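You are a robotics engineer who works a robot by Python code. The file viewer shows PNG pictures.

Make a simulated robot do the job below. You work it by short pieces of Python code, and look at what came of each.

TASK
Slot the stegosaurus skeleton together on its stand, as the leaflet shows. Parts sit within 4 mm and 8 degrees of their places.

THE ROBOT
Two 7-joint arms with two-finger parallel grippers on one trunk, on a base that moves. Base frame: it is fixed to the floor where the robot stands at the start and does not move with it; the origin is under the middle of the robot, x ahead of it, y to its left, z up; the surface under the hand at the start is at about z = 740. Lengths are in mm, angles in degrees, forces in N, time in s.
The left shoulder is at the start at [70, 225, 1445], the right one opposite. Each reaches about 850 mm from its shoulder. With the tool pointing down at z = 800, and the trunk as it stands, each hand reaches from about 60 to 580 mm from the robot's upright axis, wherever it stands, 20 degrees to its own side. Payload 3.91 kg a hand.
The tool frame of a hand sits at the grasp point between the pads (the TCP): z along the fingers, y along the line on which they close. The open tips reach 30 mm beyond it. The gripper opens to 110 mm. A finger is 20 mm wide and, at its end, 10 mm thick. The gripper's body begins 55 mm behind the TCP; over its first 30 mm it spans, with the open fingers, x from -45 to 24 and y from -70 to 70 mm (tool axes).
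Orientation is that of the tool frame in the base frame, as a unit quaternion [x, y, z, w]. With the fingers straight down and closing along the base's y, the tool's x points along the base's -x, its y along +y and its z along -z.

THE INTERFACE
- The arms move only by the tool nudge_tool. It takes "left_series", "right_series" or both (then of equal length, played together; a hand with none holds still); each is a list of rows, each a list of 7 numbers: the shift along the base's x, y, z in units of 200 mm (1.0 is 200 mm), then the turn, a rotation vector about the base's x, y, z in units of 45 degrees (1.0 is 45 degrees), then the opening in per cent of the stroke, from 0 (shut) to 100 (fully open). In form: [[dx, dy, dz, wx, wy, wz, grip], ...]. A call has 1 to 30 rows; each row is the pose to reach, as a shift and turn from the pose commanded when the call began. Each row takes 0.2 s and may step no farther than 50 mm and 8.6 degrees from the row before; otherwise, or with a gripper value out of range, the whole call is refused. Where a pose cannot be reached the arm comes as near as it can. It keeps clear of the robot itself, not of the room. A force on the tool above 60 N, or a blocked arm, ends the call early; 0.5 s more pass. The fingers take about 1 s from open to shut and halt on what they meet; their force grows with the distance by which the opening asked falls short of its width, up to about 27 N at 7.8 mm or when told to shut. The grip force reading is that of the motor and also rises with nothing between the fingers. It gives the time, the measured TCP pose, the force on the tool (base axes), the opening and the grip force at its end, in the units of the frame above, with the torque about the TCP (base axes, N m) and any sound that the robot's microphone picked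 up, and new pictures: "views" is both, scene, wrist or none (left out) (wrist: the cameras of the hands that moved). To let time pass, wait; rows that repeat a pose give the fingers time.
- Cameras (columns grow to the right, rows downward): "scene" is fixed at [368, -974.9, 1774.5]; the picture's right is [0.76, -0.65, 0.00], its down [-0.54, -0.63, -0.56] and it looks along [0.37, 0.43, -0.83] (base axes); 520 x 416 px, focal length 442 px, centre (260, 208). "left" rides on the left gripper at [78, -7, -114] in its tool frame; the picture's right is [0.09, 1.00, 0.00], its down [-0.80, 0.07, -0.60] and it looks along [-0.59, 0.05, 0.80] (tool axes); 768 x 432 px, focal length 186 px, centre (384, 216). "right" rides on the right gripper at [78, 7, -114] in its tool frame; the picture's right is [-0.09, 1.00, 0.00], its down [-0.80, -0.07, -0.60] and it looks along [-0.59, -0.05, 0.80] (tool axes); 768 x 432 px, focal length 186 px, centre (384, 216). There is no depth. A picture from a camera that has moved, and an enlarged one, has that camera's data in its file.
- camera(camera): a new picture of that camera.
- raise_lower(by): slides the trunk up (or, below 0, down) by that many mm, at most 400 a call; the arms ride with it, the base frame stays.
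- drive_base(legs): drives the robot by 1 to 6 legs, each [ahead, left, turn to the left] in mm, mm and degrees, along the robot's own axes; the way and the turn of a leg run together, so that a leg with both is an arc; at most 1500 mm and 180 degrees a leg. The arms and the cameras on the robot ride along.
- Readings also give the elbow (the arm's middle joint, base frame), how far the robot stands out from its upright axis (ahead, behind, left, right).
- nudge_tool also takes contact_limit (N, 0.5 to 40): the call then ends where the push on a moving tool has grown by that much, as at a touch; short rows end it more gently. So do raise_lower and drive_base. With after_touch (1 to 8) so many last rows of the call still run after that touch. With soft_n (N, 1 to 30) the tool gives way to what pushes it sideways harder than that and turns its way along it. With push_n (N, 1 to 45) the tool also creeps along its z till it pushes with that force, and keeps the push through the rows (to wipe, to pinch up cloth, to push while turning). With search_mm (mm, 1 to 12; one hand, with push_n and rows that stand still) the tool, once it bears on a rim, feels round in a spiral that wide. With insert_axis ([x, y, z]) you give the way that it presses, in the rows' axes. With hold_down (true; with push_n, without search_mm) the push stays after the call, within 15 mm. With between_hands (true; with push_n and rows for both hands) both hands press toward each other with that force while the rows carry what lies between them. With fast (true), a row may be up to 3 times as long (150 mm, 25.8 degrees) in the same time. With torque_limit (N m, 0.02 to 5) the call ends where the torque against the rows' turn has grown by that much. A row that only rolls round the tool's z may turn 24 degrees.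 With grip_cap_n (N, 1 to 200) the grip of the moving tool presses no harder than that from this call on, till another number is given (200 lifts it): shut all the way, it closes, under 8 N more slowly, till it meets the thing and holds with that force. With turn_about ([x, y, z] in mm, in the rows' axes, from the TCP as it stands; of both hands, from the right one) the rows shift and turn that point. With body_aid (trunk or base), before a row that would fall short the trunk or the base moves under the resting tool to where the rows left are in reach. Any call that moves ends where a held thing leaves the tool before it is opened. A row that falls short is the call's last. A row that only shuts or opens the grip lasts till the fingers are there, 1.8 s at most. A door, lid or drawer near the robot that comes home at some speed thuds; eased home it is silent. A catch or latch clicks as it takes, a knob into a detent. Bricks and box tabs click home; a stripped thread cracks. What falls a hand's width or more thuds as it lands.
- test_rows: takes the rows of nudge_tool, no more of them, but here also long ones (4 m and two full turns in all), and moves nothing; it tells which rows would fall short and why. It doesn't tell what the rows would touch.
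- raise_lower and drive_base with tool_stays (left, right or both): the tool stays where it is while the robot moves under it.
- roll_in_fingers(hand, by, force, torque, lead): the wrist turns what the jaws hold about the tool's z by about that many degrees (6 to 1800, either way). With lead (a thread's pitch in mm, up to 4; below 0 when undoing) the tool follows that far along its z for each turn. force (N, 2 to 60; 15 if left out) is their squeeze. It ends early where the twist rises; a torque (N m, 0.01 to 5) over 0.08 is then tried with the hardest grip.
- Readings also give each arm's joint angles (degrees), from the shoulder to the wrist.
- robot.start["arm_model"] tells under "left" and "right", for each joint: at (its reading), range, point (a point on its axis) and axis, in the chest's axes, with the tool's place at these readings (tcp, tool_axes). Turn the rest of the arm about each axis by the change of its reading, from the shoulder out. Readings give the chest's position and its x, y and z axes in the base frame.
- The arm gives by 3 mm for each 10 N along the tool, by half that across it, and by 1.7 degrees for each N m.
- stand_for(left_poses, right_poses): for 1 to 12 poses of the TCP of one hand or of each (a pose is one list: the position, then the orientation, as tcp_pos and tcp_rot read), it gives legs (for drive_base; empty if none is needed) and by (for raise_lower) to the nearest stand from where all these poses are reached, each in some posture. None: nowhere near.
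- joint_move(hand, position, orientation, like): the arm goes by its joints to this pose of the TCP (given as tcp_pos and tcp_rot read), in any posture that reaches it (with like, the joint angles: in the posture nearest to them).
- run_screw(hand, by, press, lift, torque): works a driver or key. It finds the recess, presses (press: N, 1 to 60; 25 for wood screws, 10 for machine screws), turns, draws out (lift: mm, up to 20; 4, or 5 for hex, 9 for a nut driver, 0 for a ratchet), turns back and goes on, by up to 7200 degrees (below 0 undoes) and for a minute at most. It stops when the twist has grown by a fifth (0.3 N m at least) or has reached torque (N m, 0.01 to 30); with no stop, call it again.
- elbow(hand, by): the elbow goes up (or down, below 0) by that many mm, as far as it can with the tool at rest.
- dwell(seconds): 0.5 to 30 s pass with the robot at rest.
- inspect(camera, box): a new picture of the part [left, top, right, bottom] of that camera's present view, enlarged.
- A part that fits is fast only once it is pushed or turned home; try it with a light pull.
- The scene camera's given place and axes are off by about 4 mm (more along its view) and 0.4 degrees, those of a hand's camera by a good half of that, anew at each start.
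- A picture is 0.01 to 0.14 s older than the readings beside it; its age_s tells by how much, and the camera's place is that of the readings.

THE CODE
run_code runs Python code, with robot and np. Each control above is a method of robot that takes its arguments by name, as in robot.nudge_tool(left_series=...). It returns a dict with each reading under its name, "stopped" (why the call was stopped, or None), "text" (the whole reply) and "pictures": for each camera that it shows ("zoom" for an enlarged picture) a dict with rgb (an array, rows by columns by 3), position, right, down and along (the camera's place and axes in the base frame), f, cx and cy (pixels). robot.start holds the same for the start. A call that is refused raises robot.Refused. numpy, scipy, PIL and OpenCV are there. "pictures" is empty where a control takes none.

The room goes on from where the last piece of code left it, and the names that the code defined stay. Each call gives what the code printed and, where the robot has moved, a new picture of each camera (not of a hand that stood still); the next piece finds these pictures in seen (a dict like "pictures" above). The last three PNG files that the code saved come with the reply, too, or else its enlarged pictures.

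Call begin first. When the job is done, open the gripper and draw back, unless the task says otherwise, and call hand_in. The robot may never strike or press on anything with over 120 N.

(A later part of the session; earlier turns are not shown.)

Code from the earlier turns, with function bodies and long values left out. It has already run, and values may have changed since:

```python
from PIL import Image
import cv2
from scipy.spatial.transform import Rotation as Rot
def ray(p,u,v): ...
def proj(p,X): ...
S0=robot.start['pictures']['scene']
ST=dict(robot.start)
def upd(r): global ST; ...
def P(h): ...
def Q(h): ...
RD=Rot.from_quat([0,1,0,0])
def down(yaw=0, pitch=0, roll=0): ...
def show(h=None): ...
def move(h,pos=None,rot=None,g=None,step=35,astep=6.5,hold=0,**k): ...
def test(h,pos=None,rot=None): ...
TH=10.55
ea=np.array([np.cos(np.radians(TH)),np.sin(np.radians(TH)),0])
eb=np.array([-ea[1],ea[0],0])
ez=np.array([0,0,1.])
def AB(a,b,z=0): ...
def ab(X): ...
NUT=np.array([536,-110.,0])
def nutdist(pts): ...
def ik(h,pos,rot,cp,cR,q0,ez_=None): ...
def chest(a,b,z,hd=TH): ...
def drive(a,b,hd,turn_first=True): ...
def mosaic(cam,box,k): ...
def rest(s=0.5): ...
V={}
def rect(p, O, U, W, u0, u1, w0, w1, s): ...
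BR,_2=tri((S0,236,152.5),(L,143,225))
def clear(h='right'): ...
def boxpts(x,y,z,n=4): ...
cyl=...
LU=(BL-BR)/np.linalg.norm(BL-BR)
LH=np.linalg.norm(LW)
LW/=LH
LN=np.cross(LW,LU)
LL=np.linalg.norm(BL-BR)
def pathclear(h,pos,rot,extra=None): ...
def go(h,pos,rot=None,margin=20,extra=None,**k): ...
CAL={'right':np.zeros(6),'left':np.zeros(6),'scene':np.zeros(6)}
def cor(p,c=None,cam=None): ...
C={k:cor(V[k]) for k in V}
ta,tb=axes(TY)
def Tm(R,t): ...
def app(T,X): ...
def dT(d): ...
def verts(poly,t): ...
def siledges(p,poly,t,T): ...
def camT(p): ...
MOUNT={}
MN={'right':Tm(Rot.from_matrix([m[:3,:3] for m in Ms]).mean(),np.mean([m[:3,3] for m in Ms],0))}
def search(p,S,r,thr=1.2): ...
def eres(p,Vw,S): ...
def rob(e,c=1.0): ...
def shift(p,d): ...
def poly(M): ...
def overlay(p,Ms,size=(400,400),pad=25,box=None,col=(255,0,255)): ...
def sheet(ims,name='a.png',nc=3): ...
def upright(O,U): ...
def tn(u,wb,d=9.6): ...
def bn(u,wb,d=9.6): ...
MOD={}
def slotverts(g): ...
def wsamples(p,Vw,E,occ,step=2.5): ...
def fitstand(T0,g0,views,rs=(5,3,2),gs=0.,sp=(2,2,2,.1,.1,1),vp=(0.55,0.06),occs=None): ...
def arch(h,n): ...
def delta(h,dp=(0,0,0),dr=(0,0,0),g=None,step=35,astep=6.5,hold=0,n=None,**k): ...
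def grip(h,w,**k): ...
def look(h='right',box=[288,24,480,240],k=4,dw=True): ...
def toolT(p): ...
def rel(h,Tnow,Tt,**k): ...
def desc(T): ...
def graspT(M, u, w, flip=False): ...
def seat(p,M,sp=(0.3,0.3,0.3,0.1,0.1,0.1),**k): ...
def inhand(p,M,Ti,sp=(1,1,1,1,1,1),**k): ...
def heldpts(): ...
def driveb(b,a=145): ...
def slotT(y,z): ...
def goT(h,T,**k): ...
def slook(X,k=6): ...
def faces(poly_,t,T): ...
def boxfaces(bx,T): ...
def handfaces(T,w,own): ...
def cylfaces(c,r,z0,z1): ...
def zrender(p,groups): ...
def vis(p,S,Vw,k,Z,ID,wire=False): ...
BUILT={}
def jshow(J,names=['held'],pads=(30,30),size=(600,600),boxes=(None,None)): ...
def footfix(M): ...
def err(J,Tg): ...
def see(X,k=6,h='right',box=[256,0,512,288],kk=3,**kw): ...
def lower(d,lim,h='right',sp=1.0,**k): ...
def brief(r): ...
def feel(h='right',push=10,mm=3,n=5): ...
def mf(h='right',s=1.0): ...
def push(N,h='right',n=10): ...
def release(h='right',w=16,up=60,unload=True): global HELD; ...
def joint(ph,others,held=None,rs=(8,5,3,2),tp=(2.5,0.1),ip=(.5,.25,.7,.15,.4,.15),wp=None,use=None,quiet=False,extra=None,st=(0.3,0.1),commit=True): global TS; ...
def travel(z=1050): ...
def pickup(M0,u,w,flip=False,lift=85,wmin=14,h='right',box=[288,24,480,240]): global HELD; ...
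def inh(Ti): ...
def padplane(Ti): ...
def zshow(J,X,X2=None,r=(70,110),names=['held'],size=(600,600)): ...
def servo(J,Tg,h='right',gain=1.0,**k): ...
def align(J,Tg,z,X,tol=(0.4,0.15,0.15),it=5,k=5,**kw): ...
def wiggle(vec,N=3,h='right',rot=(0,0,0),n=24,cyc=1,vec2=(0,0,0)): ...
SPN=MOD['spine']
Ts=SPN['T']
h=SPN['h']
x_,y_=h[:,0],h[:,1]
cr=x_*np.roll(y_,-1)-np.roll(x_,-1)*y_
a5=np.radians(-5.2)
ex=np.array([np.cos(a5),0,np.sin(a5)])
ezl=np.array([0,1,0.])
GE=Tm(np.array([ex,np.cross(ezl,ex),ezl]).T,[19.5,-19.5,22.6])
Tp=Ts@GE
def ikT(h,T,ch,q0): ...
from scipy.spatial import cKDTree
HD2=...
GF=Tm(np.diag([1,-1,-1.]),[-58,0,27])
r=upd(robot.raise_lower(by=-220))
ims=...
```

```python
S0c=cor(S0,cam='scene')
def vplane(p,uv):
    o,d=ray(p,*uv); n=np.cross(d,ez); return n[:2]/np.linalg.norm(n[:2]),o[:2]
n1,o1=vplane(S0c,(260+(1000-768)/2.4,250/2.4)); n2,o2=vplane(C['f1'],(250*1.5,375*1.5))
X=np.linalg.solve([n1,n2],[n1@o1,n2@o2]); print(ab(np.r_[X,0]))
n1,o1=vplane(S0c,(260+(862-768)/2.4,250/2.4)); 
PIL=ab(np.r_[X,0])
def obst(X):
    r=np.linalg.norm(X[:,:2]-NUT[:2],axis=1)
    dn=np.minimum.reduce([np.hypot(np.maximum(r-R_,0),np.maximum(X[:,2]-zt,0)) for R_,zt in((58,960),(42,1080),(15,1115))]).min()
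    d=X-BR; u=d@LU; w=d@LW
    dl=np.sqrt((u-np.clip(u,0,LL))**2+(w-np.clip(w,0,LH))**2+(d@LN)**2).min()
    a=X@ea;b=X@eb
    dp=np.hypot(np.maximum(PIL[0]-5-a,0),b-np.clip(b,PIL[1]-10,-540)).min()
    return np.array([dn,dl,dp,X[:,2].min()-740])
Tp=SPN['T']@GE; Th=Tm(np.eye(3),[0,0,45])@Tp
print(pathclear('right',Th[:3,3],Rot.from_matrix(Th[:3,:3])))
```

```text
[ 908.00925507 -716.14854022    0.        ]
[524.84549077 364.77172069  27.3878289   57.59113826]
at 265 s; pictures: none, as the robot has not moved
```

```python
goT('right',Th); show('right')
p=look(box=[256,0,512,288],k=3); M,p2=seat(p,SPN,rs=(14,8,5,3,2)); G=M['T']@GE; print(desc(np.linalg.inv(toolT(p2))@G))
r=rel('right',toolT(p2),G,contact_limit=4); show('right')
p=look(box=[256,0,512,288],k=3); M,p2=seat(p,SPN); G=M['T']@GE; print(desc(np.linalg.inv(toolT(p2))@G))
sheet([overlay(p2,[M],(700,700))],nc=1)
```

```text
right [ 954.8 -627.4  827.5] ypr [96.07 -0.59  0.37] F [0.4, -0.4, 0.8] T [0.03, 0.0, 0.0] w 55.9 gf 0.1 elb [752.4, -821.7, 1169.0] J [72.7, 52.2, -86.7, 58.6, -75.3, -3.0, 39.4]
n [415] med px [0.24] d [-0.2  -0.22  0.07 -0.05  0.08 -0.25 -0.  ]
[ 0.64  0.37 43.67  0.09  0.82 -0.19]
right [ 954.3 -628.3  781.8] ypr [96.16  0.66 -0.13] F [-0.4, -1.3, 0.0] T [0.02, 0.03, 0.01] w 55.9 gf 0.0 elb [748.7, -802.7, 1145.0] J [68.5, 48.3, -88.0, 52.9, -70.3, -3.3, 37.7]
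n [442] med px [0.25] d [-0.11 -0.03  0.03 -0.06  0.06 -0.17 -0.  ]
[-0.21 -0.33 -0.71 -0.19 -0.32 -0.16]
at 269 s; pictures: scene, right, a.png
```

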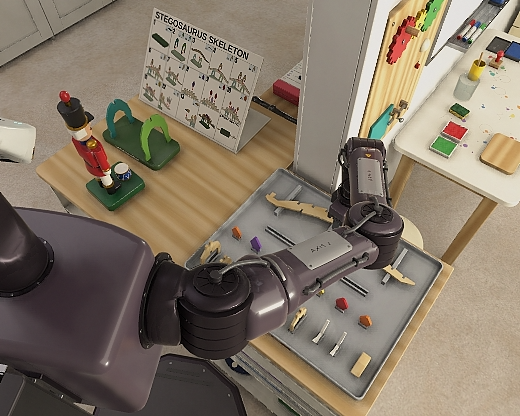

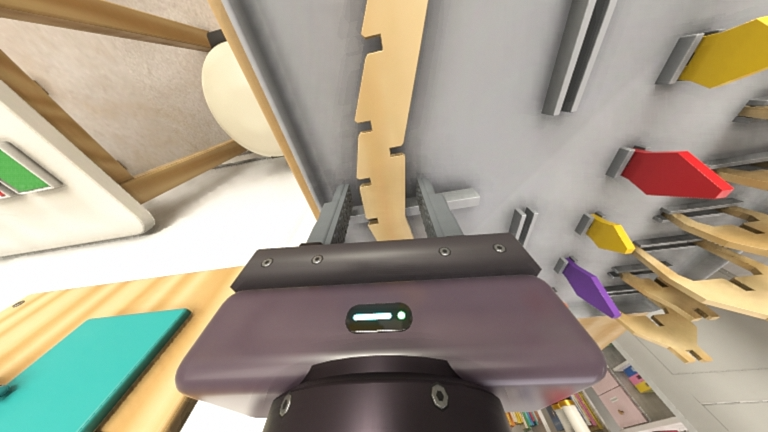

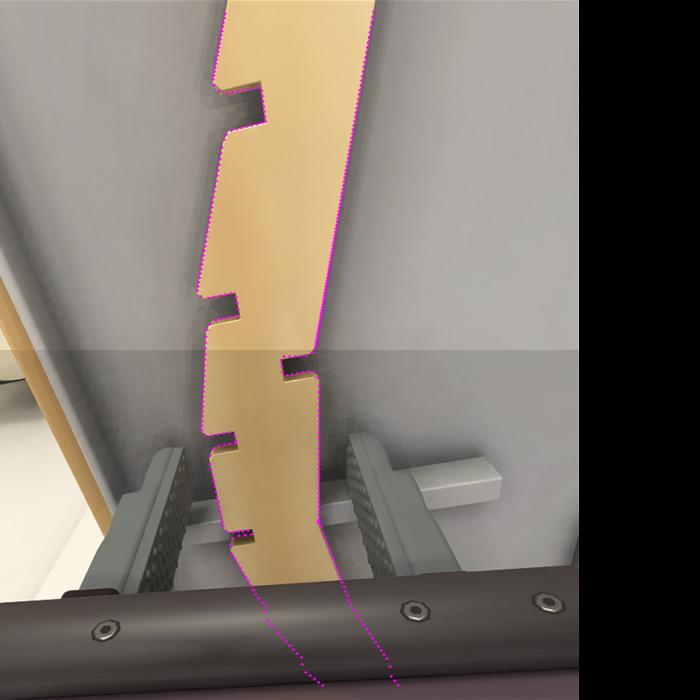

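```python
Gpre=np.linalg.inv(toolT(p2))@M['T']
grip('right',38,hold=1); grip('right',28,hold=2); grip('right',0,hold=1); show('right')
r=delta('right',(0,0,15),contact_limit=6); r=delta('right',-20*ta+[0,0,25]); show('right')
p=look(box=[256,0,512,288],k=3); M,Ti=inhand(p,SPN,Gpre,sp=(2,2,2,3,3,3),rs=(20,12,6,3,2)); print(desc(np.linalg.inv(Gpre)@Ti))
HELD=dict(M=SPN,Ti=Ti)
sheet([overlay(p,[M],(600,600))],nc=1)
```

```text
right [ 953.9 -627.8  782.6] ypr [96.32  0.65  0.04] F [-0.4, 0.1, 2.2] T [-0.02, 0.05, 0.01] w 34.6 gf 26.7 elb [746.9, -804.6, 1149.5] J [68.6, 48.2, -88.0, 52.9, -70.5, -3.3, 37.4]
right [ 934.7 -631.7  822.1] ypr [96.32  0.65  0.04] F [1.1, 0.1, -0.5] T [-0.03, 0.01, 0.02] w 34.6 gf 26.2 elb [750.1, -835.6, 1167.5] J [73.4, 55.2, -89.3, 66.5, -74.6, -4.0, 44.3]
n [378] med px [0.19] d [ 0.51  0.35 -0.22 -1.19  0.05  0.14 -0.  ]
[ 0.51  0.35 -0.22 -1.19  0.05  0.14]
at 274 s; pictures: scene, right, a.png
```

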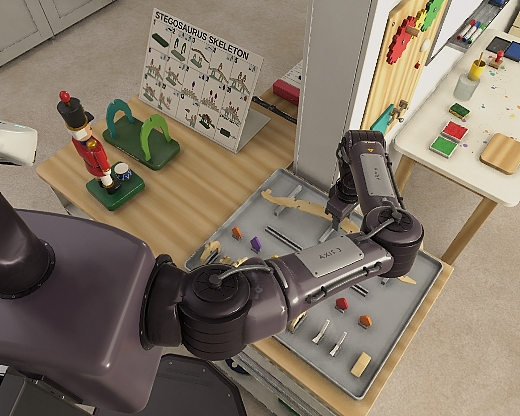

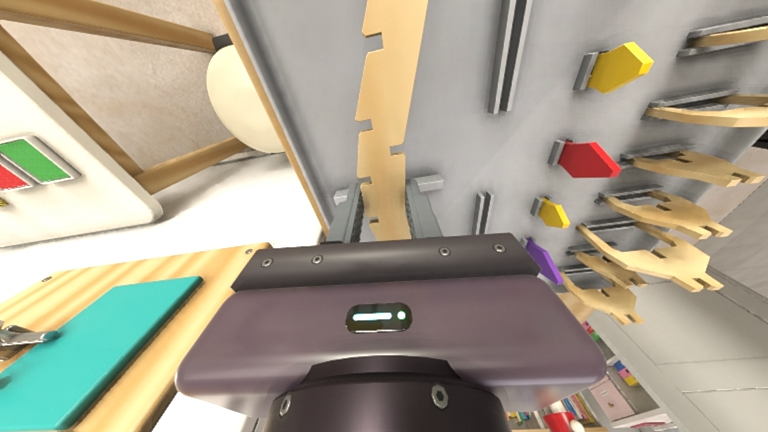

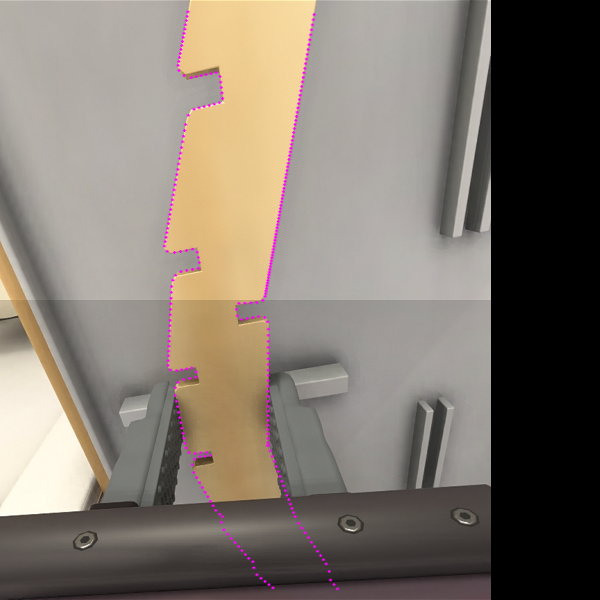

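```python
r=delta('right',-60*ta+[0,0,20])
r=upd(robot.raise_lower(by=220)); print(r['stopped'])
go('right',AB(690,-740,1030),down(111),extra=heldpts()); show('right')
r=drive(100,-770,TH); show()
Thand=upright(AB(630,-790,1000),-eb); TR_=Thand@np.linalg.inv(HELD['Ti'])
go('right',AB(640,-830,1020),down(TH+85),extra=heldpts()); show('right')
test('right',TR_[:3,3],Rot.from_matrix(TR_[:3,:3]))
```

```text
None
right [ 813.4 -601.5 1029.4] ypr [110.62  -0.38   0.26] F [-0.4, 0.6, -0.8] T [-0.04, -0.01, -0.01] w 34.6 gf 27.4 elb [738.9, -869.9, 1378.7] J [67.5, 60.8, -87.7, 94.7, -73.2, -11.8, 51.1]
drive None [ 102.5 -774.1] 10.9
left [ 335.7 -216.5 1178.6] ypr [10.56  0.08  0.35] F [0.3, 0.6, 0.1] T [0.01, 0.03, -0.01] w 110.3 gf 0.0 elb [138.8, -314.9, 1633.9] J [26.9, 138.6, -65.4, 130.9, -43.2, 16.1, 99.7]
right [ 740.7 -975.9 1030.4] ypr [81.56 -0.41 -0.05] F [-1.0, -0.3, -1.6] T [0.0, 0.01, -0.03] w 34.6 gf 26.9 elb [547.8, -1169.0, 1377.3] J [67.5, 60.9, -87.7, 94.8, -73.1, -12.0, 50.9]
right [ 780.2 -693.8 1021.2] ypr [95.59  0.17 -0.15] F [0.7, -0.6, 0.9] T [0.02, 0.04, 0.02] w 34.6 gf 26.4 elb [641.8, -933.5, 1363.6] J [75.4, 11.4, -96.5, 61.0, -74.8, -8.2, 54.5]
every row is in reach
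at 285 s; pictures: scene, right, left
```

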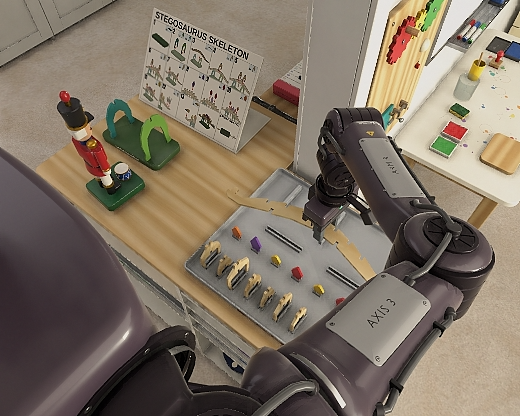

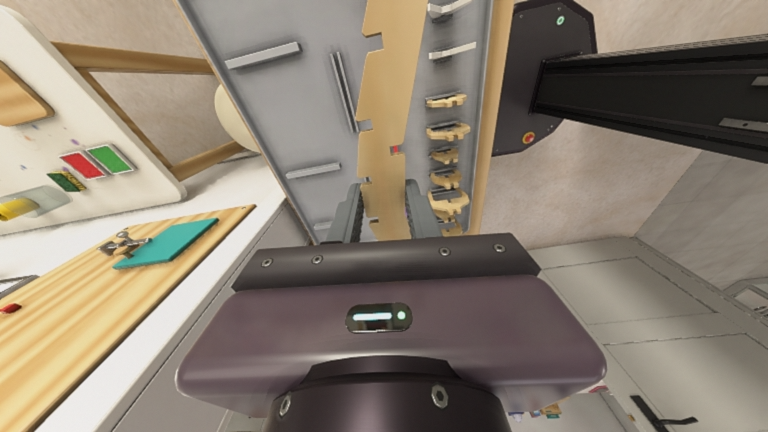

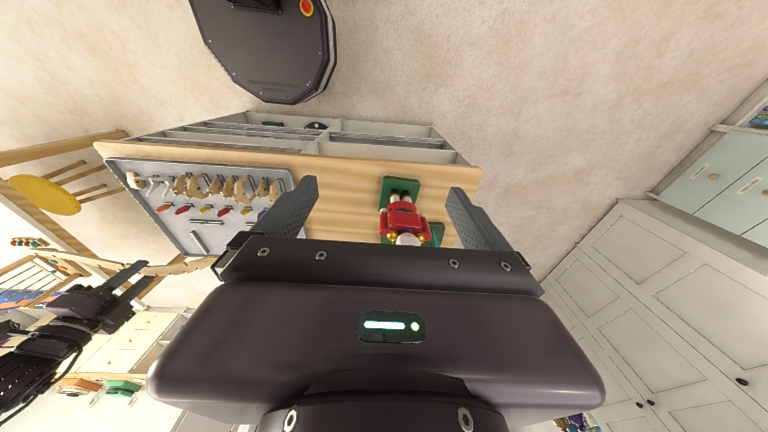

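```python
goT('right',TR_,astep=4); show('right')
Mi=np.diag([1,-1,1.,1]); MN['left']=Mi@MN['right']@np.diag([-1,1,1.,1]); MOUNT['left']=MN['left'].copy(); print(MN['left'].round(3))
go('left',AB(480,-560,1160),down(TH-45)); show('left')
for yw in (-135,-205,-270):
    go('left',AB(520,-600,1120),down(TH+yw)); show('left')
grip('left',30)
```

```text
right [ 749.4 -686.5 1019.2] ypr [100.38  -5.2  -91.05] F [0.2, 0.2, -1.5] T [0.02, 0.02, -0.02] w 34.6 gf 26.7 elb [618.9, -862.8, 1333.4] J [71.7, -4.5, -147.8, 79.7, -35.8, -100.7, 98.7]
[[   0.088   -0.801   -0.593   78.008]
 [   0.996    0.071    0.052   -6.581]
 [  -0.      -0.595    0.804 -113.827]
 [   0.       0.       0.       1.   ]]
left [ 577.8 -463.3 1162.5] ypr [-34.33  -0.29  -0.15] F [0.6, -0.2, -0.2] T [0.03, -0.02, -0.01] w 110.3 gf 0.2 elb [414.1, -286.1, 1586.6] J [-47.0, 138.8, 35.2, 127.8, -53.3, 11.1, 120.0]
left [ 619.  -494.6 1119.5] ypr [-124.46    0.04    0.41] F [0.3, 0.4, -0.6] T [0.01, 0.02, -0.03] w 110.3 gf 0.0 elb [468.2, -312.4, 1551.5] J [-61.1, 146.4, 43.1, 117.1, -53.0, 8.1, 31.2]
left [ 620.6 -495.3 1119.7] ypr [165.41   0.14   0.21] F [0.3, -0.1, -0.4] T [0.03, 0.0, -0.01] w 110.3 gf 0.0 elb [468.7, -311.5, 1552.7] J [-61.7, 146.6, 43.1, 116.3, -53.0, 8.4, -39.3]
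left [ 621.3 -495.2 1120. ] ypr [100.55   0.1   -0.23] F [-0.3, 0.9, -0.3] T [0.01, -0.01, 0.01] w 110.3 gf 0.0 elb [465.6, -312.7, 1551.0] J [-61.5, 146.4, 43.6, 116.5, -53.7, 8.1, -104.1]
at 304 s; pictures: scene, right, left
```

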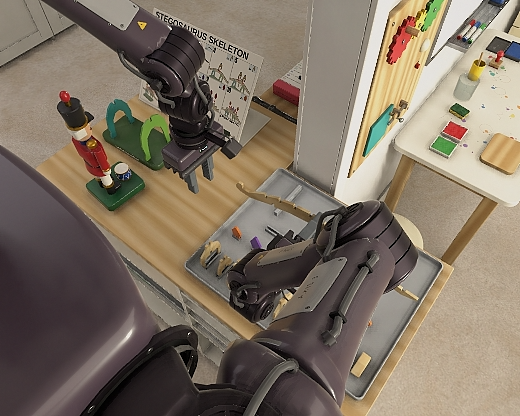

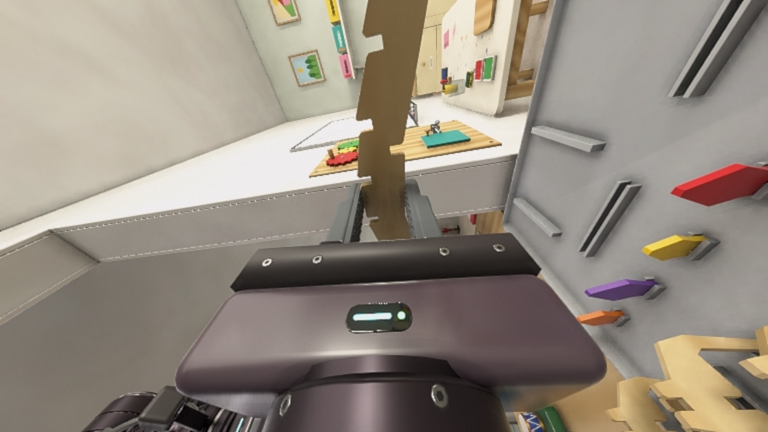

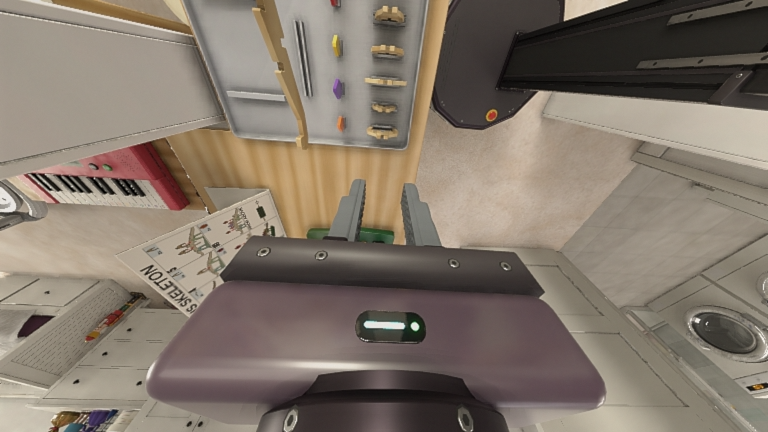

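```python
def jmove(h,pos,rot,q0):
    cp,cR=np.array(ST['chest position']),np.array(ST['chest axes']).T
    q,e,pts=ik(h,np.array(pos,float),rot,cp,cR,np.array(q0,float)); print('ik',q.round(),round(e,2),ab(pts[3]).round())
    r=upd(robot.joint_move(hand=h,position=list(map(float,pos)),orientation=list(map(float,rot.as_quat())),like=list(map(float,q)))); print(r['stopped']); show(h); return r
go('left',AB(440,-480,1170),down(TH+90)); show('left')
try: jmove('left',AB(480,-520,1150),down(TH+90),[90,70,-100,115,-75,-5,-115])
except robot.Refused as ex: print('refused',ex)
```

```text
left [ 517.5 -388.6 1170.1] ypr [100.55   0.09  -0.07] F [0.6, 0.8, -0.5] T [0.02, 0.03, 0.0] w 30.7 gf 0.0 elb [305.1, -224.6, 1535.2] J [-35.3, 114.0, 27.1, 134.2, -69.0, 6.5, -122.1]
ik [ 100.   63. -107.  124.  -81.   -1. -120.] 0.0 [ 322. -286. 1460.]
None
left [ 567.9 -424.1 1150.4] ypr [100.55  -0.01   0.16] F [-0.7, 0.3, -0.8] T [0.03, -0.01, 0.03] w 30.7 gf 0.1 elb [367.3, -224.2, 1479.5] J [107.2, 62.2, -115.0, 124.9, -77.6, 0.8, -119.1]
at 312 s; pictures: scene, left
```

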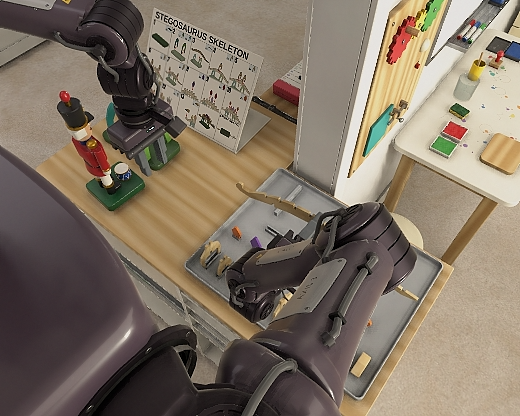

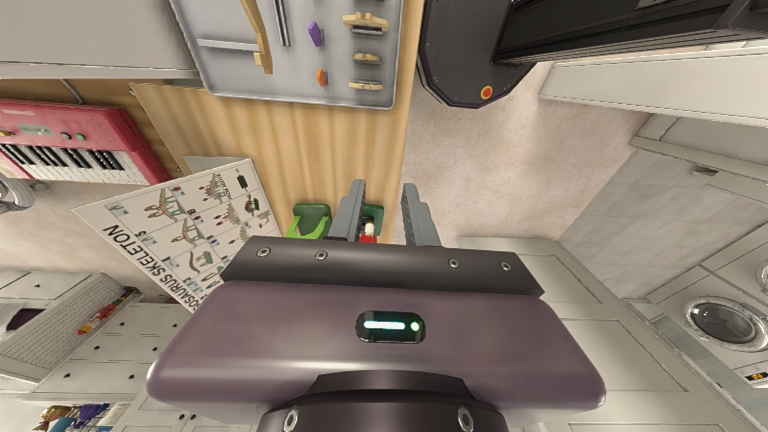

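```python
grip('left',20); rest()
pl=mosaic('left',[320,150,448,294],6); pr_=V['fing']; print(pl['w'],pr_['w'])
def fingerview(p,c):
    q=cor(p,c); Tt=camT(p)@np.linalg.inv(MN[p['cam']])
    return np.hstack([rect(q,app(Tt,[10,0,0]),Tt[:3,1],-Tt[:3,2],-32,32,-36,20,7),rect(q,app(Tt,[24,0,0]),Tt[:3,1],-Tt[:3,2],-32,32,45,101,7)])
A=fingerview(pr_,CAL['right']); B=fingerview(pl,CAL['left'])
for im in(A,B):
    im[:,224]=(255,0,0); im[42,:448]=(255,0,0); im[:,672]=(255,0,0)
Image.fromarray(np.vstack([A,B])).save('a.png')
```

```text
20.7 20.6
at 313 s; pictures: scene, left, a.png
```

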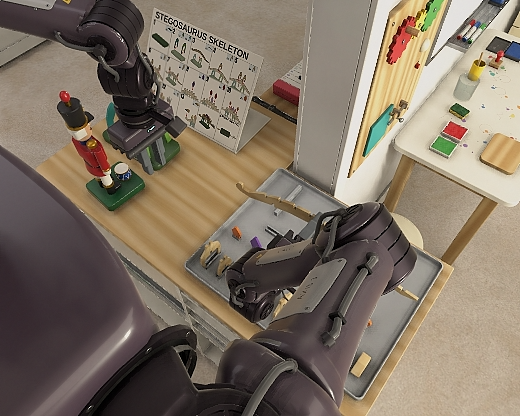

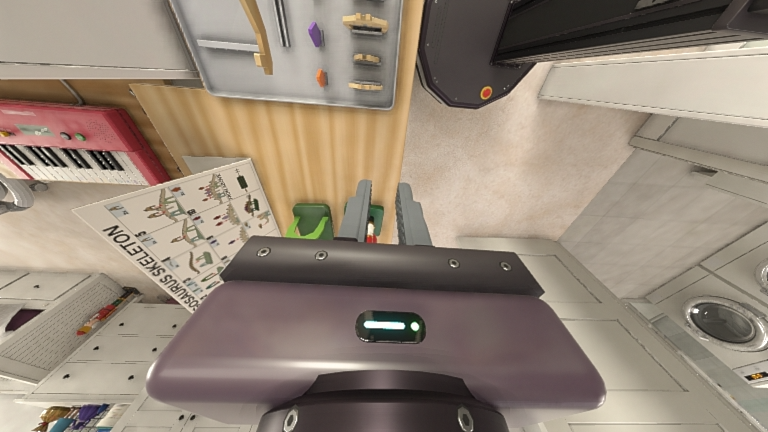

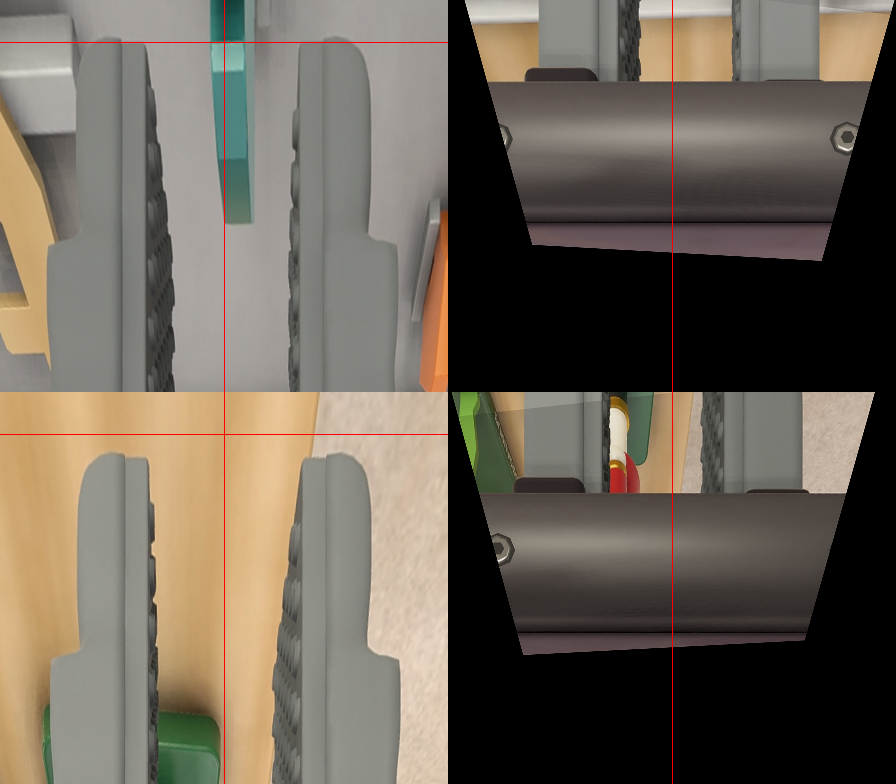

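```python
CAL['left']=np.r_[MN['left'][:3,:3].T@np.array([0,-0.35,2.9]),0,0,0]; MOUNT['left']=MN['left']@dT(CAL['left'])
grip('left',26)
p=look(box=[256,0,512,288],k=3); Mh,Ti=inhand(p,SPN,HELD['Ti'],sp=(1,1,1,2,1,1)); HELD['Ti']=Ti
TL=Mh['T']@GF; print(ab(TL[:3,3]),(Rot.from_matrix(TL[:3,:3])*RD.inv()).as_euler('ZYX',degrees=True))
go('left',TL[:3,3]+[0,0,110]+60*eb,Rot.from_matrix(TL[:3,:3])); show('left')
go('left',TL[:3,3]+[0,0,55],Rot.from_matrix(TL[:3,:3])); show()
pl=look('left',box=[256,0,512,288],k=3); M,p2=seat(pl,Mh,sp=(1.5,1.5,1.5,.4,.4,.4),rs=(14,8,5,3,2)); G=M['T']@GF; print(desc(np.linalg.inv(toolT(p2))@G))
sheet([overlay(p2,[M],(700,700))],nc=1)
```

```text
n [378] med px [0.28] d [-0.04  0.83 -0.08  0.62 -0.    0.02 -0.  ]
[ 630.53391956 -735.09235707 1024.27626255] [100.76874758   0.14101787  -0.17365309]
left [ 742.8 -548.  1134.6] ypr [100.55  -0.06  -0.25] F [0.3, -0.3, 1.2] T [0.0, -0.03, -0.01] w 25.6 gf 0.0 elb [530.6, -368.6, 1492.1] J [101.7, 20.3, -114.8, 84.4, -70.2, 12.5, -116.2]
left [ 755.  -607.1 1078.8] ypr [101.03   0.19  -0.31] F [0.2, -0.4, -0.1] T [0.01, 0.03, -0.02] w 25.6 gf 0.1 elb [555.3, -421.9, 1452.8] J [94.2, 9.2, -115.7, 74.2, -66.3, 10.3, -113.4]
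right [ 747.9 -687.2 1020.5] ypr [100.45  -5.26 -91.  ] F [0.2, -0.8, -0.1] T [-0.02, -0.02, 0.0] w 34.6 gf 26.3 elb [618.6, -864.4, 1328.7] J [71.5, -4.0, -146.1, 80.2, -39.6, -101.6, 100.9]
n [247] med px [0.12] d [ 0.08  0.29  1.04  0.71 -0.09  0.06 -0.  ]
[-0.22  0.84 54.83  0.56 -0.16  0.18]
at 318 s; pictures: scene, left, a.png
```

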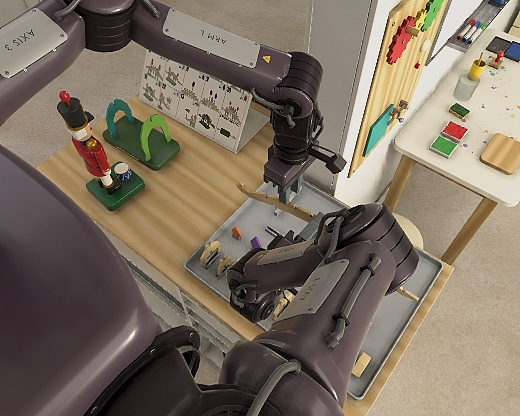

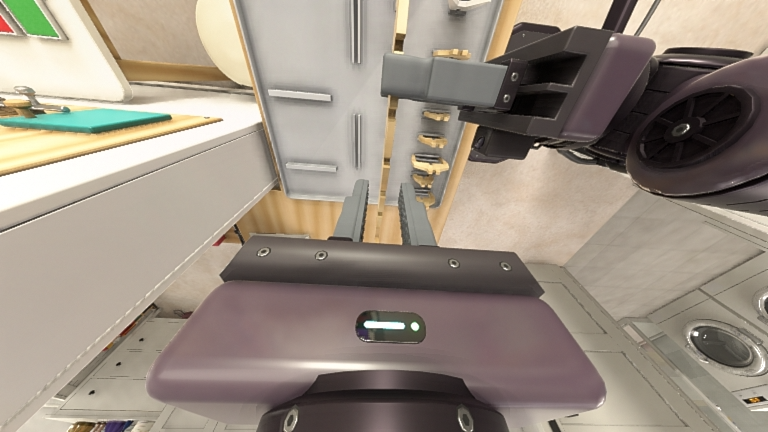

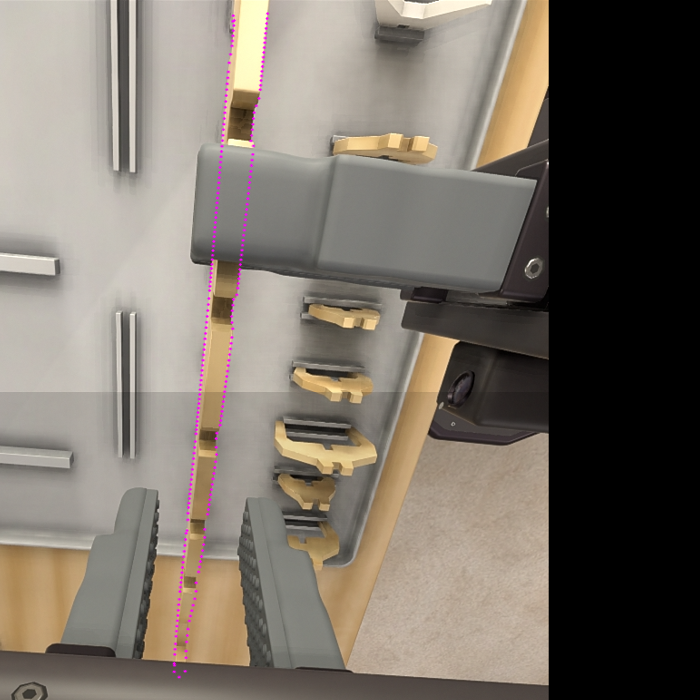

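```python
r=rel('left',toolT(p2),G,contact_limit=4)
for i in range(2):
    p=look(box=[256,0,512,288],k=3); Mh=dict(SPN,T=toolT(p)@HELD['Ti']@dT([0,0.3,0,0.7,0,0]))
    pl=look('left',box=[256,0,512,288],k=3,dw=False); M,p2=seat(pl,Mh,sp=(1.5,1.5,1.5,.4,.4,.4),rs=(14,8,5,3,2)); G=M['T']@GF; e=desc(np.linalg.inv(toolT(p2))@G); print(e)
    if abs(e[1])<0.6 and abs(e[3])<0.6 and abs(e[5])<0.5 or i==1: break
    rel('left',toolT(p2),G)
show()
sheet([overlay(p2,[M],(600,600))],nc=1)
```

```text
n [114] med px [0.07] d [-0.95  1.46  0.5   0.11 -0.05  0.01 -0.  ]
[ 0.34  0.63 -0.9   0.39 -0.03  0.18]
n [4] med px [0.24] d [ 0.3   0.71 -0.29 -0.02 -0.03 -0.28  0.  ]
[ 0.97  0.04 -0.06 -0.32 -0.12 -0.02]
left [ 754.8 -607.3 1024. ] ypr [100.46   0.12  -1.29] F [-0.1, -0.6, -0.5] T [0.02, -0.05, -0.01] w 25.6 gf 0.0 elb [557.4, -431.6, 1420.6] J [88.3, 7.0, -118.8, 69.7, -61.2, 6.8, -115.0]
right [ 748.  -687.2 1020.4] ypr [100.45  -5.26 -91.  ] F [-0.2, 0.3, -1.1] T [-0.03, -0.01, 0.02] w 34.6 gf 26.6 elb [615.3, -865.2, 1331.8] J [71.5, -4.0, -146.1, 80.2, -39.6, -101.6, 100.9]
at 323 s; pictures: scene, left, a.png
```

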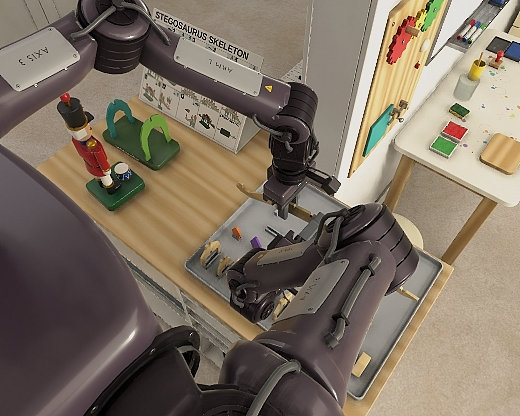

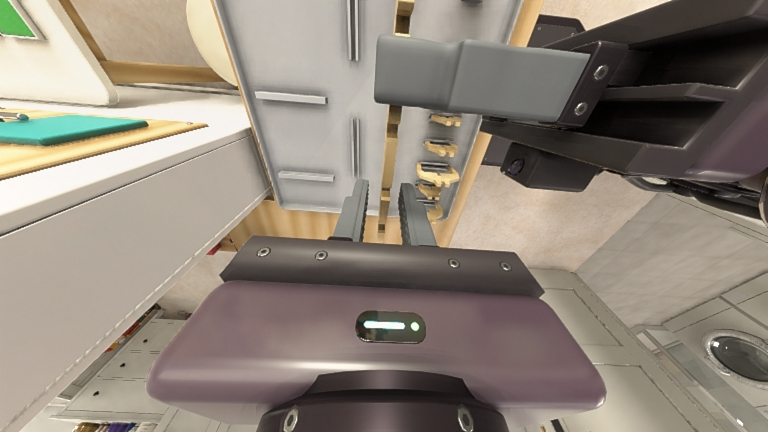

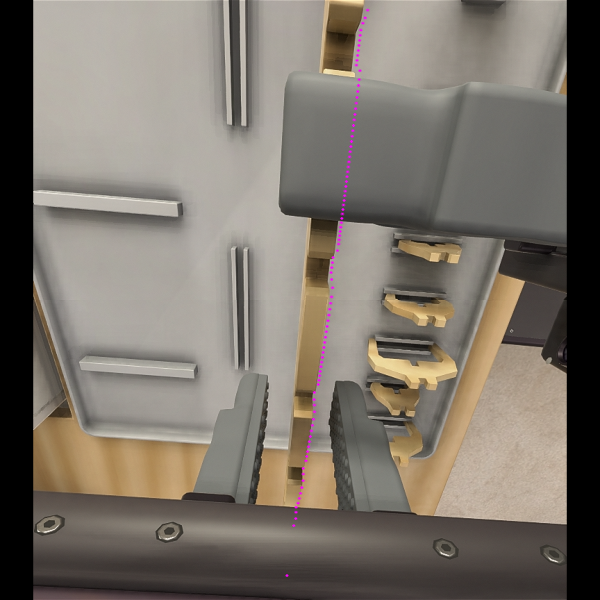

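```python
def clipn(p,X,near=25):
    d=(X-p['position'])@np.array(p['along'])-near
    if d.min()>=0: return X
    if d.max()<=0: return None
    out=[]
    for i in range(len(X)):
        j=(i+1)%len(X)
        if d[i]>=0: out.append(X[i])
        if d[i]*d[j]<0: out.append(X[i]+(X[j]-X[i])*d[i]/(d[i]-d[j]))
    return np.array(out)
def pmask(p,poly_,t,T):
    m=np.zeros(p['rgb'].shape[:2],'uint8')
    for X in faces(poly_,t,T):
        X=clipn(p,X)
        if X is not None: cv2.fillPoly(m,[((proj(p,X)-0.5)*16).round().astype('int32')],255,8,4)
    return m
_sil=siledges if '_sil' not in globals() else _sil
def siledges(p,poly_,t,T):
    d=(app(T,verts(poly_,t))-p['position'])@np.array(p['along']); return [(i,j) for i,j in _sil(p,poly_,t,T) if min(d[i],d[j])>25]
_zr=zrender if '_zr' not in globals() else _zr
def zrender(p,groups): return _zr(p,[(k,[Y for Y in (clipn(p,X) for X in fs) if Y is not None]) for k,fs in groups])
Gpre=np.linalg.inv(toolT(p2))@M['T']
grip('left',12,hold=1); grip('left',0,hold=2); show()
if 5<ST['left_grip_width']<7 and ST['left_grip_force']>20:
    grip('right',60,hold=2); show()
    r=delta('right',Q('right').apply([0,0,-45]),contact_limit=5); show()
```

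```text
left [ 754.9 -607.1 1024.4] ypr [100.55   0.18  -1.04] F [-0.4, -0.3, 0.1] T [-0.03, 0.02, 0.02] w 5.6 gf 26.5 elb [557.4, -431.6, 1420.6] J [88.4, 7.0, -118.8, 69.6, -61.3, 7.0, -115.1]
right [ 747.9 -687.2 1020.4] ypr [100.45  -5.26 -91.  ] F [-1.3, -0.1, -1.0] T [-0.02, 0.01, 0.0] w 34.6 gf 26.5 elb [615.3, -865.2, 1331.8] J [71.5, -4.0, -146.0, 80.2, -39.6, -101.6, 100.9]
left [ 754.9 -607.1 1024.2] ypr [100.55   0.1   -1.13] F [-1.3, 0.1, 0.6] T [0.04, 0.05, 0.02] w 5.6 gf 27.6 elb [560.7, -430.5, 1419.8] J [88.4, 7.0, -118.8, 69.5, -61.3, 7.0, -115.1]
right [ 747.7 -686.7 1020.7] ypr [100.37  -5.22 -90.82] F [-0.4, 0.1, 0.3] T [-0.03, 0.0, -0.03] w 60.1 gf 0.0 elb [615.6, -866.0, 1329.9] J [71.5, -4.0, -145.9, 80.2, -39.6, -101.6, 100.8]
left [ 754.8 -607.1 1024.3] ypr [100.55   0.1   -1.13] F [0.9, 0.6, -1.1] T [0.04, 0.0, -0.05] w 5.6 gf 27.3 elb [560.7, -430.5, 1419.8] J [88.3, 6.9, -118.8, 69.5, -61.3, 7.0, -115.1]
right [ 705.  -693.5 1022.6] ypr [100.26  -5.34 -90.82] F [0.0, 0.2, -0.7] T [0.01, 0.03, -0.02] w 60.1 gf 0.1 elb [612.7, -877.8, 1316.8] J [68.5, -1.2, -143.1, 85.9, -39.2, -109.4, 97.9]
at 329 s; pictures: scene, right, left
```

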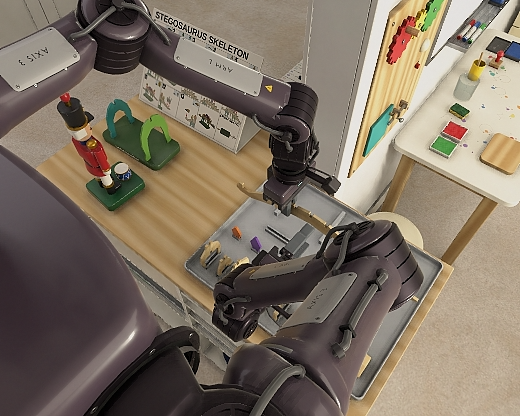

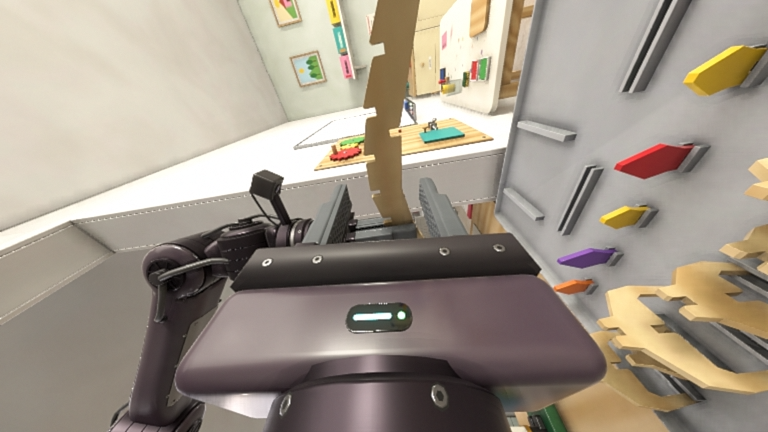

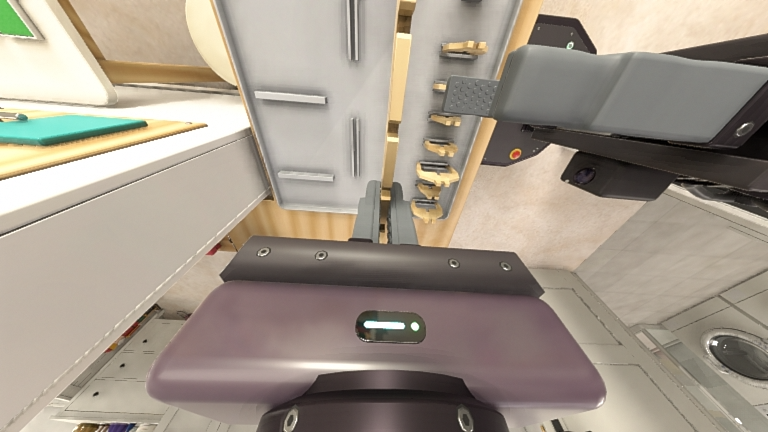

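```python
HELD=dict(M=SPN,Ti=padplane(Gpre)); print(inh(HELD['Ti']))
pl=look('left',box=[256,0,512,288],k=3); pr_=look('right',box=[256,0,512,288],k=3,dw=False)
J=joint(pl,[pr_],HELD,rs=(12,8,5,3,2),tp=(.5,.15),ip=(1.5,.3,1.5,.3,.7,.3),use=[],commit=False); HELD['Ti']=J['Ti']; print(inh(HELD['Ti']))
jshow(J,size=(500,500),boxes=([0,0,768,768],[0,0,768,768]))
go('left',AB(690,-560,1040),down(TH+90),extra=heldpts()); show('left')
go('right',AB(560,-900,1040)); 
test('right',AB(480,-1050,1080),down(TH+60))
```

```text
[58.92  0.05 27.06  0.   -0.12  0.  ]
0:held 270/0.08 1:held 395/0.23
 dtool [ 0.02 -0.01  0.02] dinhand [-0.72 -0.26  0.49 -0.21  0.14 -0.05] dstand [-0.  0. -0.] {}
[58.26 -0.16 27.41 -0.21  0.02 -0.05]
left [ 779.9 -423.3 1042.2] ypr [100.87   0.28  -0.38] F [0.0, -0.3, -0.5] T [0.06, 0.01, 0.0] w 5.6 gf 26.9 elb [526.1, -351.3, 1439.9] J [92.7, 23.2, -125.3, 64.6, -58.9, 15.9, -134.6]
right hand would fall short: row 4, 5 (row 4: joint 3 at its end (1 is at the shoulder); short by 22.0 mm and 12.0 degrees; another posture of the arm reaches the last pose; with body_aid the robot looks for a place from which the rows are in reach)
at 333 s; pictures: scene, right, left, a.png
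```

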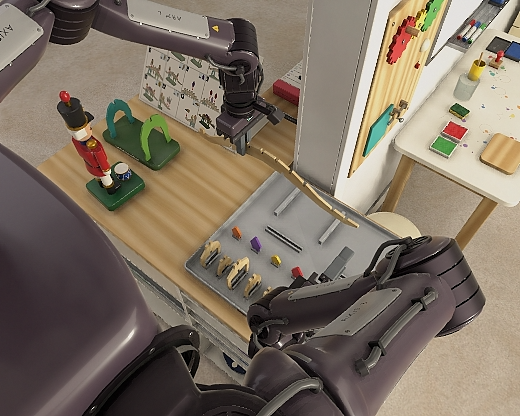

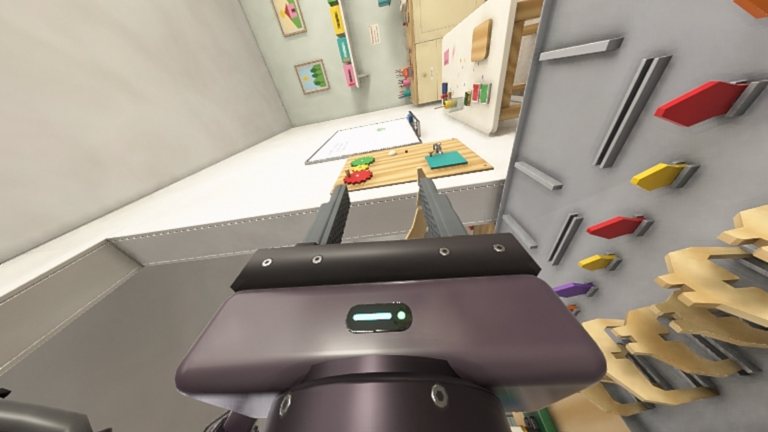

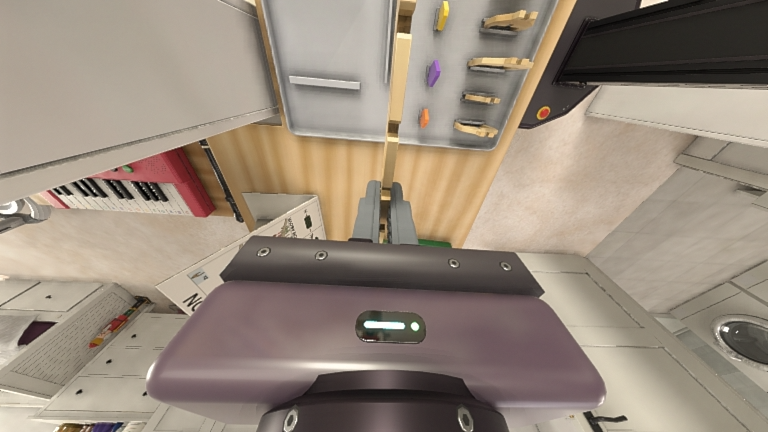

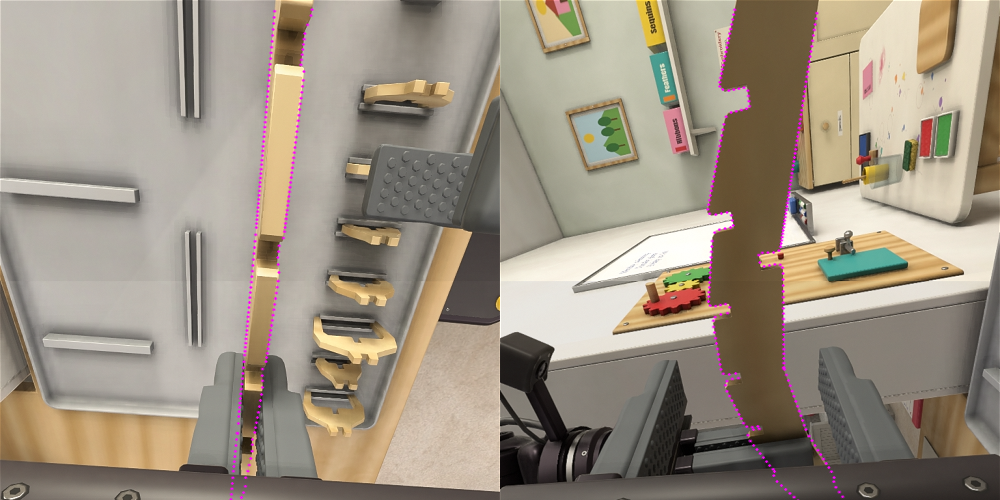

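```python
go('right',AB(540,-1080,1090)); show('right')
try: jmove('right',AB(380,-1200,1120),down(TH+10),[50,95,-65,125,-72,-10,110])
except robot.Refused as ex: print('refused',ex)
def spineT(dz=0):
    n1=app(BUILT['teal']['T'],[0,0,BUILT['teal']['h'][0,1]]); n2=app(BUILT['green']['T'],[0,0,BUILT['green']['h'][0,1]])
    U=n2-n1; U[2]=0; U/=np.linalg.norm(U); T=upright((n1+n2)/2,U)
    return T@dT([-(-95.0+57.0)/2,0,-(-6.8+11.6)/2+dz,0,0,0])
print(SPN['h'][68:82].round(1).tolist())
Tg=spineT()@np.linalg.inv(HELD['Ti']); print(ab(Tg[:3,3]))
for rb,dh in ((-330,-15),(-250,-15),(-250,-30),(-150,-30),(-330,0)):
    for dz in(0,120):
        q,e,pts=ikT('left',Tm(np.eye(3),[0,0,dz])@Tg,chest(145,rb,1445,TH+dh),[70,30,-100,60,-60,0,-120]); print(rb,dh,dz,q.round(),round(e,1),ab(pts[3]).round(),round(nutdist(pts)))
```

```text
right [ 719.1 -804.9 1046.5] ypr [100.38  -5.1  -90.92] F [-0.2, -0.4, -0.7] T [0.0, 0.05, -0.03] w 60.1 gf 0.1 elb [635.6, -956.0, 1343.8] J [74.2, 13.4, -147.4, 98.9, -51.1, -115.8, 114.3]
ik [ 49. 106. -69. 127. -69.  -2. 103.] 0.0 [  129. -1291.  1487.]
None
right [  593.7 -1109.   1120.2] ypr [20.51 -0.06  0.34] F [0.5, -0.6, 0.6] T [0.0, -0.01, 0.01] w 60.1 gf 0.1 elb [358.1, -1242.2, 1488.2] J [49.6, 106.4, -69.1, 127.5, -68.9, -2.4, 102.8]
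[[59.8, 3.1], [61.0, 11.6], [53.6, 11.7], [53.6, 3.0], [52.1, 1.5], [-0.0, 7.4], [-50.0, -1.7], [-90.3, -16.7], [-91.8, -15.1], [-91.9, -6.9], [-98.3, -6.7], [-98.3, -14.9], [-99.4, -16.5], [-156.9, -40.0]]
[684.63186899 -91.65937977 901.41679627]
-330 -15 0 [  66.   49. -109.   69.  -49.   -2. -140.] 0.0 [ 504.   29. 1353.] 166
-330 -15 120 [  77.   61. -102.   87.  -66.   -5. -136.] 0.0 [ 484.   74. 1405.] 183
-250 -15 0 [  66.   40. -108.   68.  -52.   -5. -132.] 0.0 [ 523.   67. 1341.] 166
-250 -15 120 [  77.   51. -102.   86.  -68.   -7. -126.] 0.0 [ 516.  111. 1396.] 183
-250 -30 0 [  61.   63. -108.   82.  -45.   -7. -128.] 0.0 [ 558.   69. 1367.] 166
-250 -30 120 [  73.   76. -101.   99.  -63.   -8. -124.] 0.0 [ 534.  115. 1414.] 183
-150 -30 0 [  63.   49. -105.   77.  -51.  -10. -119.] 0.0 [ 581.  106. 1345.] 166
-150 -30 120 [  74.   60. -100.   95.  -67.  -10. -113.] 0.0 [ 578.  149. 1398.] 183
-330 0 0 [  68.   24. -113.   50.  -53.    3. -145.] 0.0 [ 470.   -2. 1335.] 166
-330 0 120 [  80.   35. -105.   71.  -67.   -1. -140.] 0.0 [ 462.   52. 1396.] 183
at 338 s; pictures: scene, right
```

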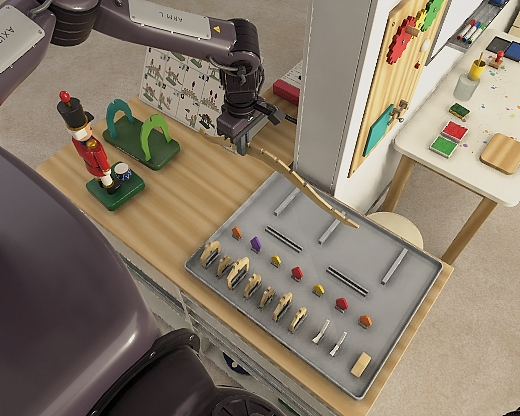

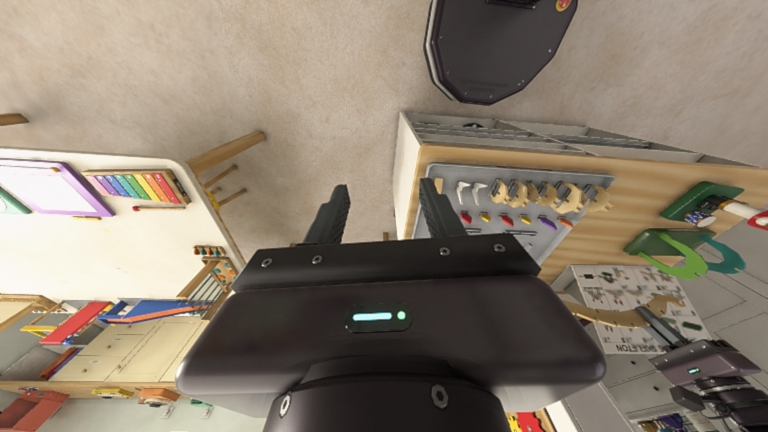

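```python
def go(h,pos,rot=None,margin=20,extra=None,**k):
    if rot is None: rot=Q(h)
    pos=np.array(pos,float); c=pathclear(h,pos,rot,extra)
    if c[:3].min()<margin: raise Exception('too close (nut, leaflet, pillar, table): %s'%c.round())
    r=move(h,pos,rot,**k)
    if r['stopped']: raise Exception(r['stopped'])
    if np.linalg.norm(P(h)-pos)>6: raise Exception('fell short %s %s'%((P(h)-pos).round(),brief(r)))
    return r
go('left',AB(650,-560,1042),down(TH+100),extra=heldpts())
r=drive(145,-300,TH-15); show()
goT('left',spineT(125)@np.linalg.inv(HELD['Ti'])); 
goT('left',spineT(45)@np.linalg.inv(HELD['Ti'])); show('left'); print(clear('left'))
def slook2(X,k=4,nx=2,ny=1):
    u,v=proj(S0c,X); w,h=260/k*nx,208/k*ny
    return cor(mosaic('scene',[u-w,v-h,u+w,v+h],k))
pl=look('left',box=[256,0,512,288],k=3); s=slook2(app(spineT(),[10,0,0]),5,2,2)
J=joint(pl,[s],HELD,rs=(14,8,5,3,2),tp=(2.5,.2),ip=(.4,.1,.4,.1,.15,.1),wp={'teal':(.05,.05,.1,.3,.05,.05),'green':(.05,.05,.1,.3,.05,.05)}); HELD['Ti']=J['Ti']; print(err(J,spineT()))
jshow(J,['held','teal','green'],boxes=([0,0,768,768],None))
```

```text
drive None [ 142.4 -302.1] -4.4
left [ 758.7  -97.  1043.4] ypr [95.11 -0.16 -0.01] F [0.1, 0.0, -0.3] T [0.02, 0.02, 0.0] w 5.6 gf 27.1 elb [558.0, 67.1, 1445.1] J [92.9, 30.0, -122.3, 76.1, -60.5, 9.4, -122.5]
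right [ 438.8 -716.4 1120.1] ypr [ 5.5  -0.01  0.11] F [0.1, -0.1, 0.3] T [0.02, -0.01, 0.0] w 60.1 gf 0.2 elb [176.8, -787.6, 1490.7] J [49.6, 106.5, -69.1, 127.4, -68.9, -2.4, 102.7]
left [692.   34.  947.9] ypr [104.29   0.04  -0.32] F [0.0, -0.1, -0.6] T [0.05, 0.0, -0.04] w 5.6 gf 27.2 elb [501.7, 149.3, 1403.3] J [83.4, 48.5, -126.8, 81.1, -47.7, 1.3, -126.6]
165
0:teal 46/0.37 0:green 111/0.19 0:held 269/0.06 1:teal 103/0.10 1:green 122/0.22 1:held 257/0.17
 dtool [ 1.9   1.48 -1.31] dinhand [-0.09 -0.03 -0.43  0.13  0.04  0.12] dstand [-0.04 -0.02  0.01] {'teal': [-0.0, -0.01, 0.04, -0.04, -0.01, 0.01], 'green': [0.01, 0.01, -0.05, 0.03, 0.01, 0.01]}
[ 3.26  0.09 48.33  0.4   0.06 -0.11]
at 347 s; pictures: scene, right, left, a.png
```

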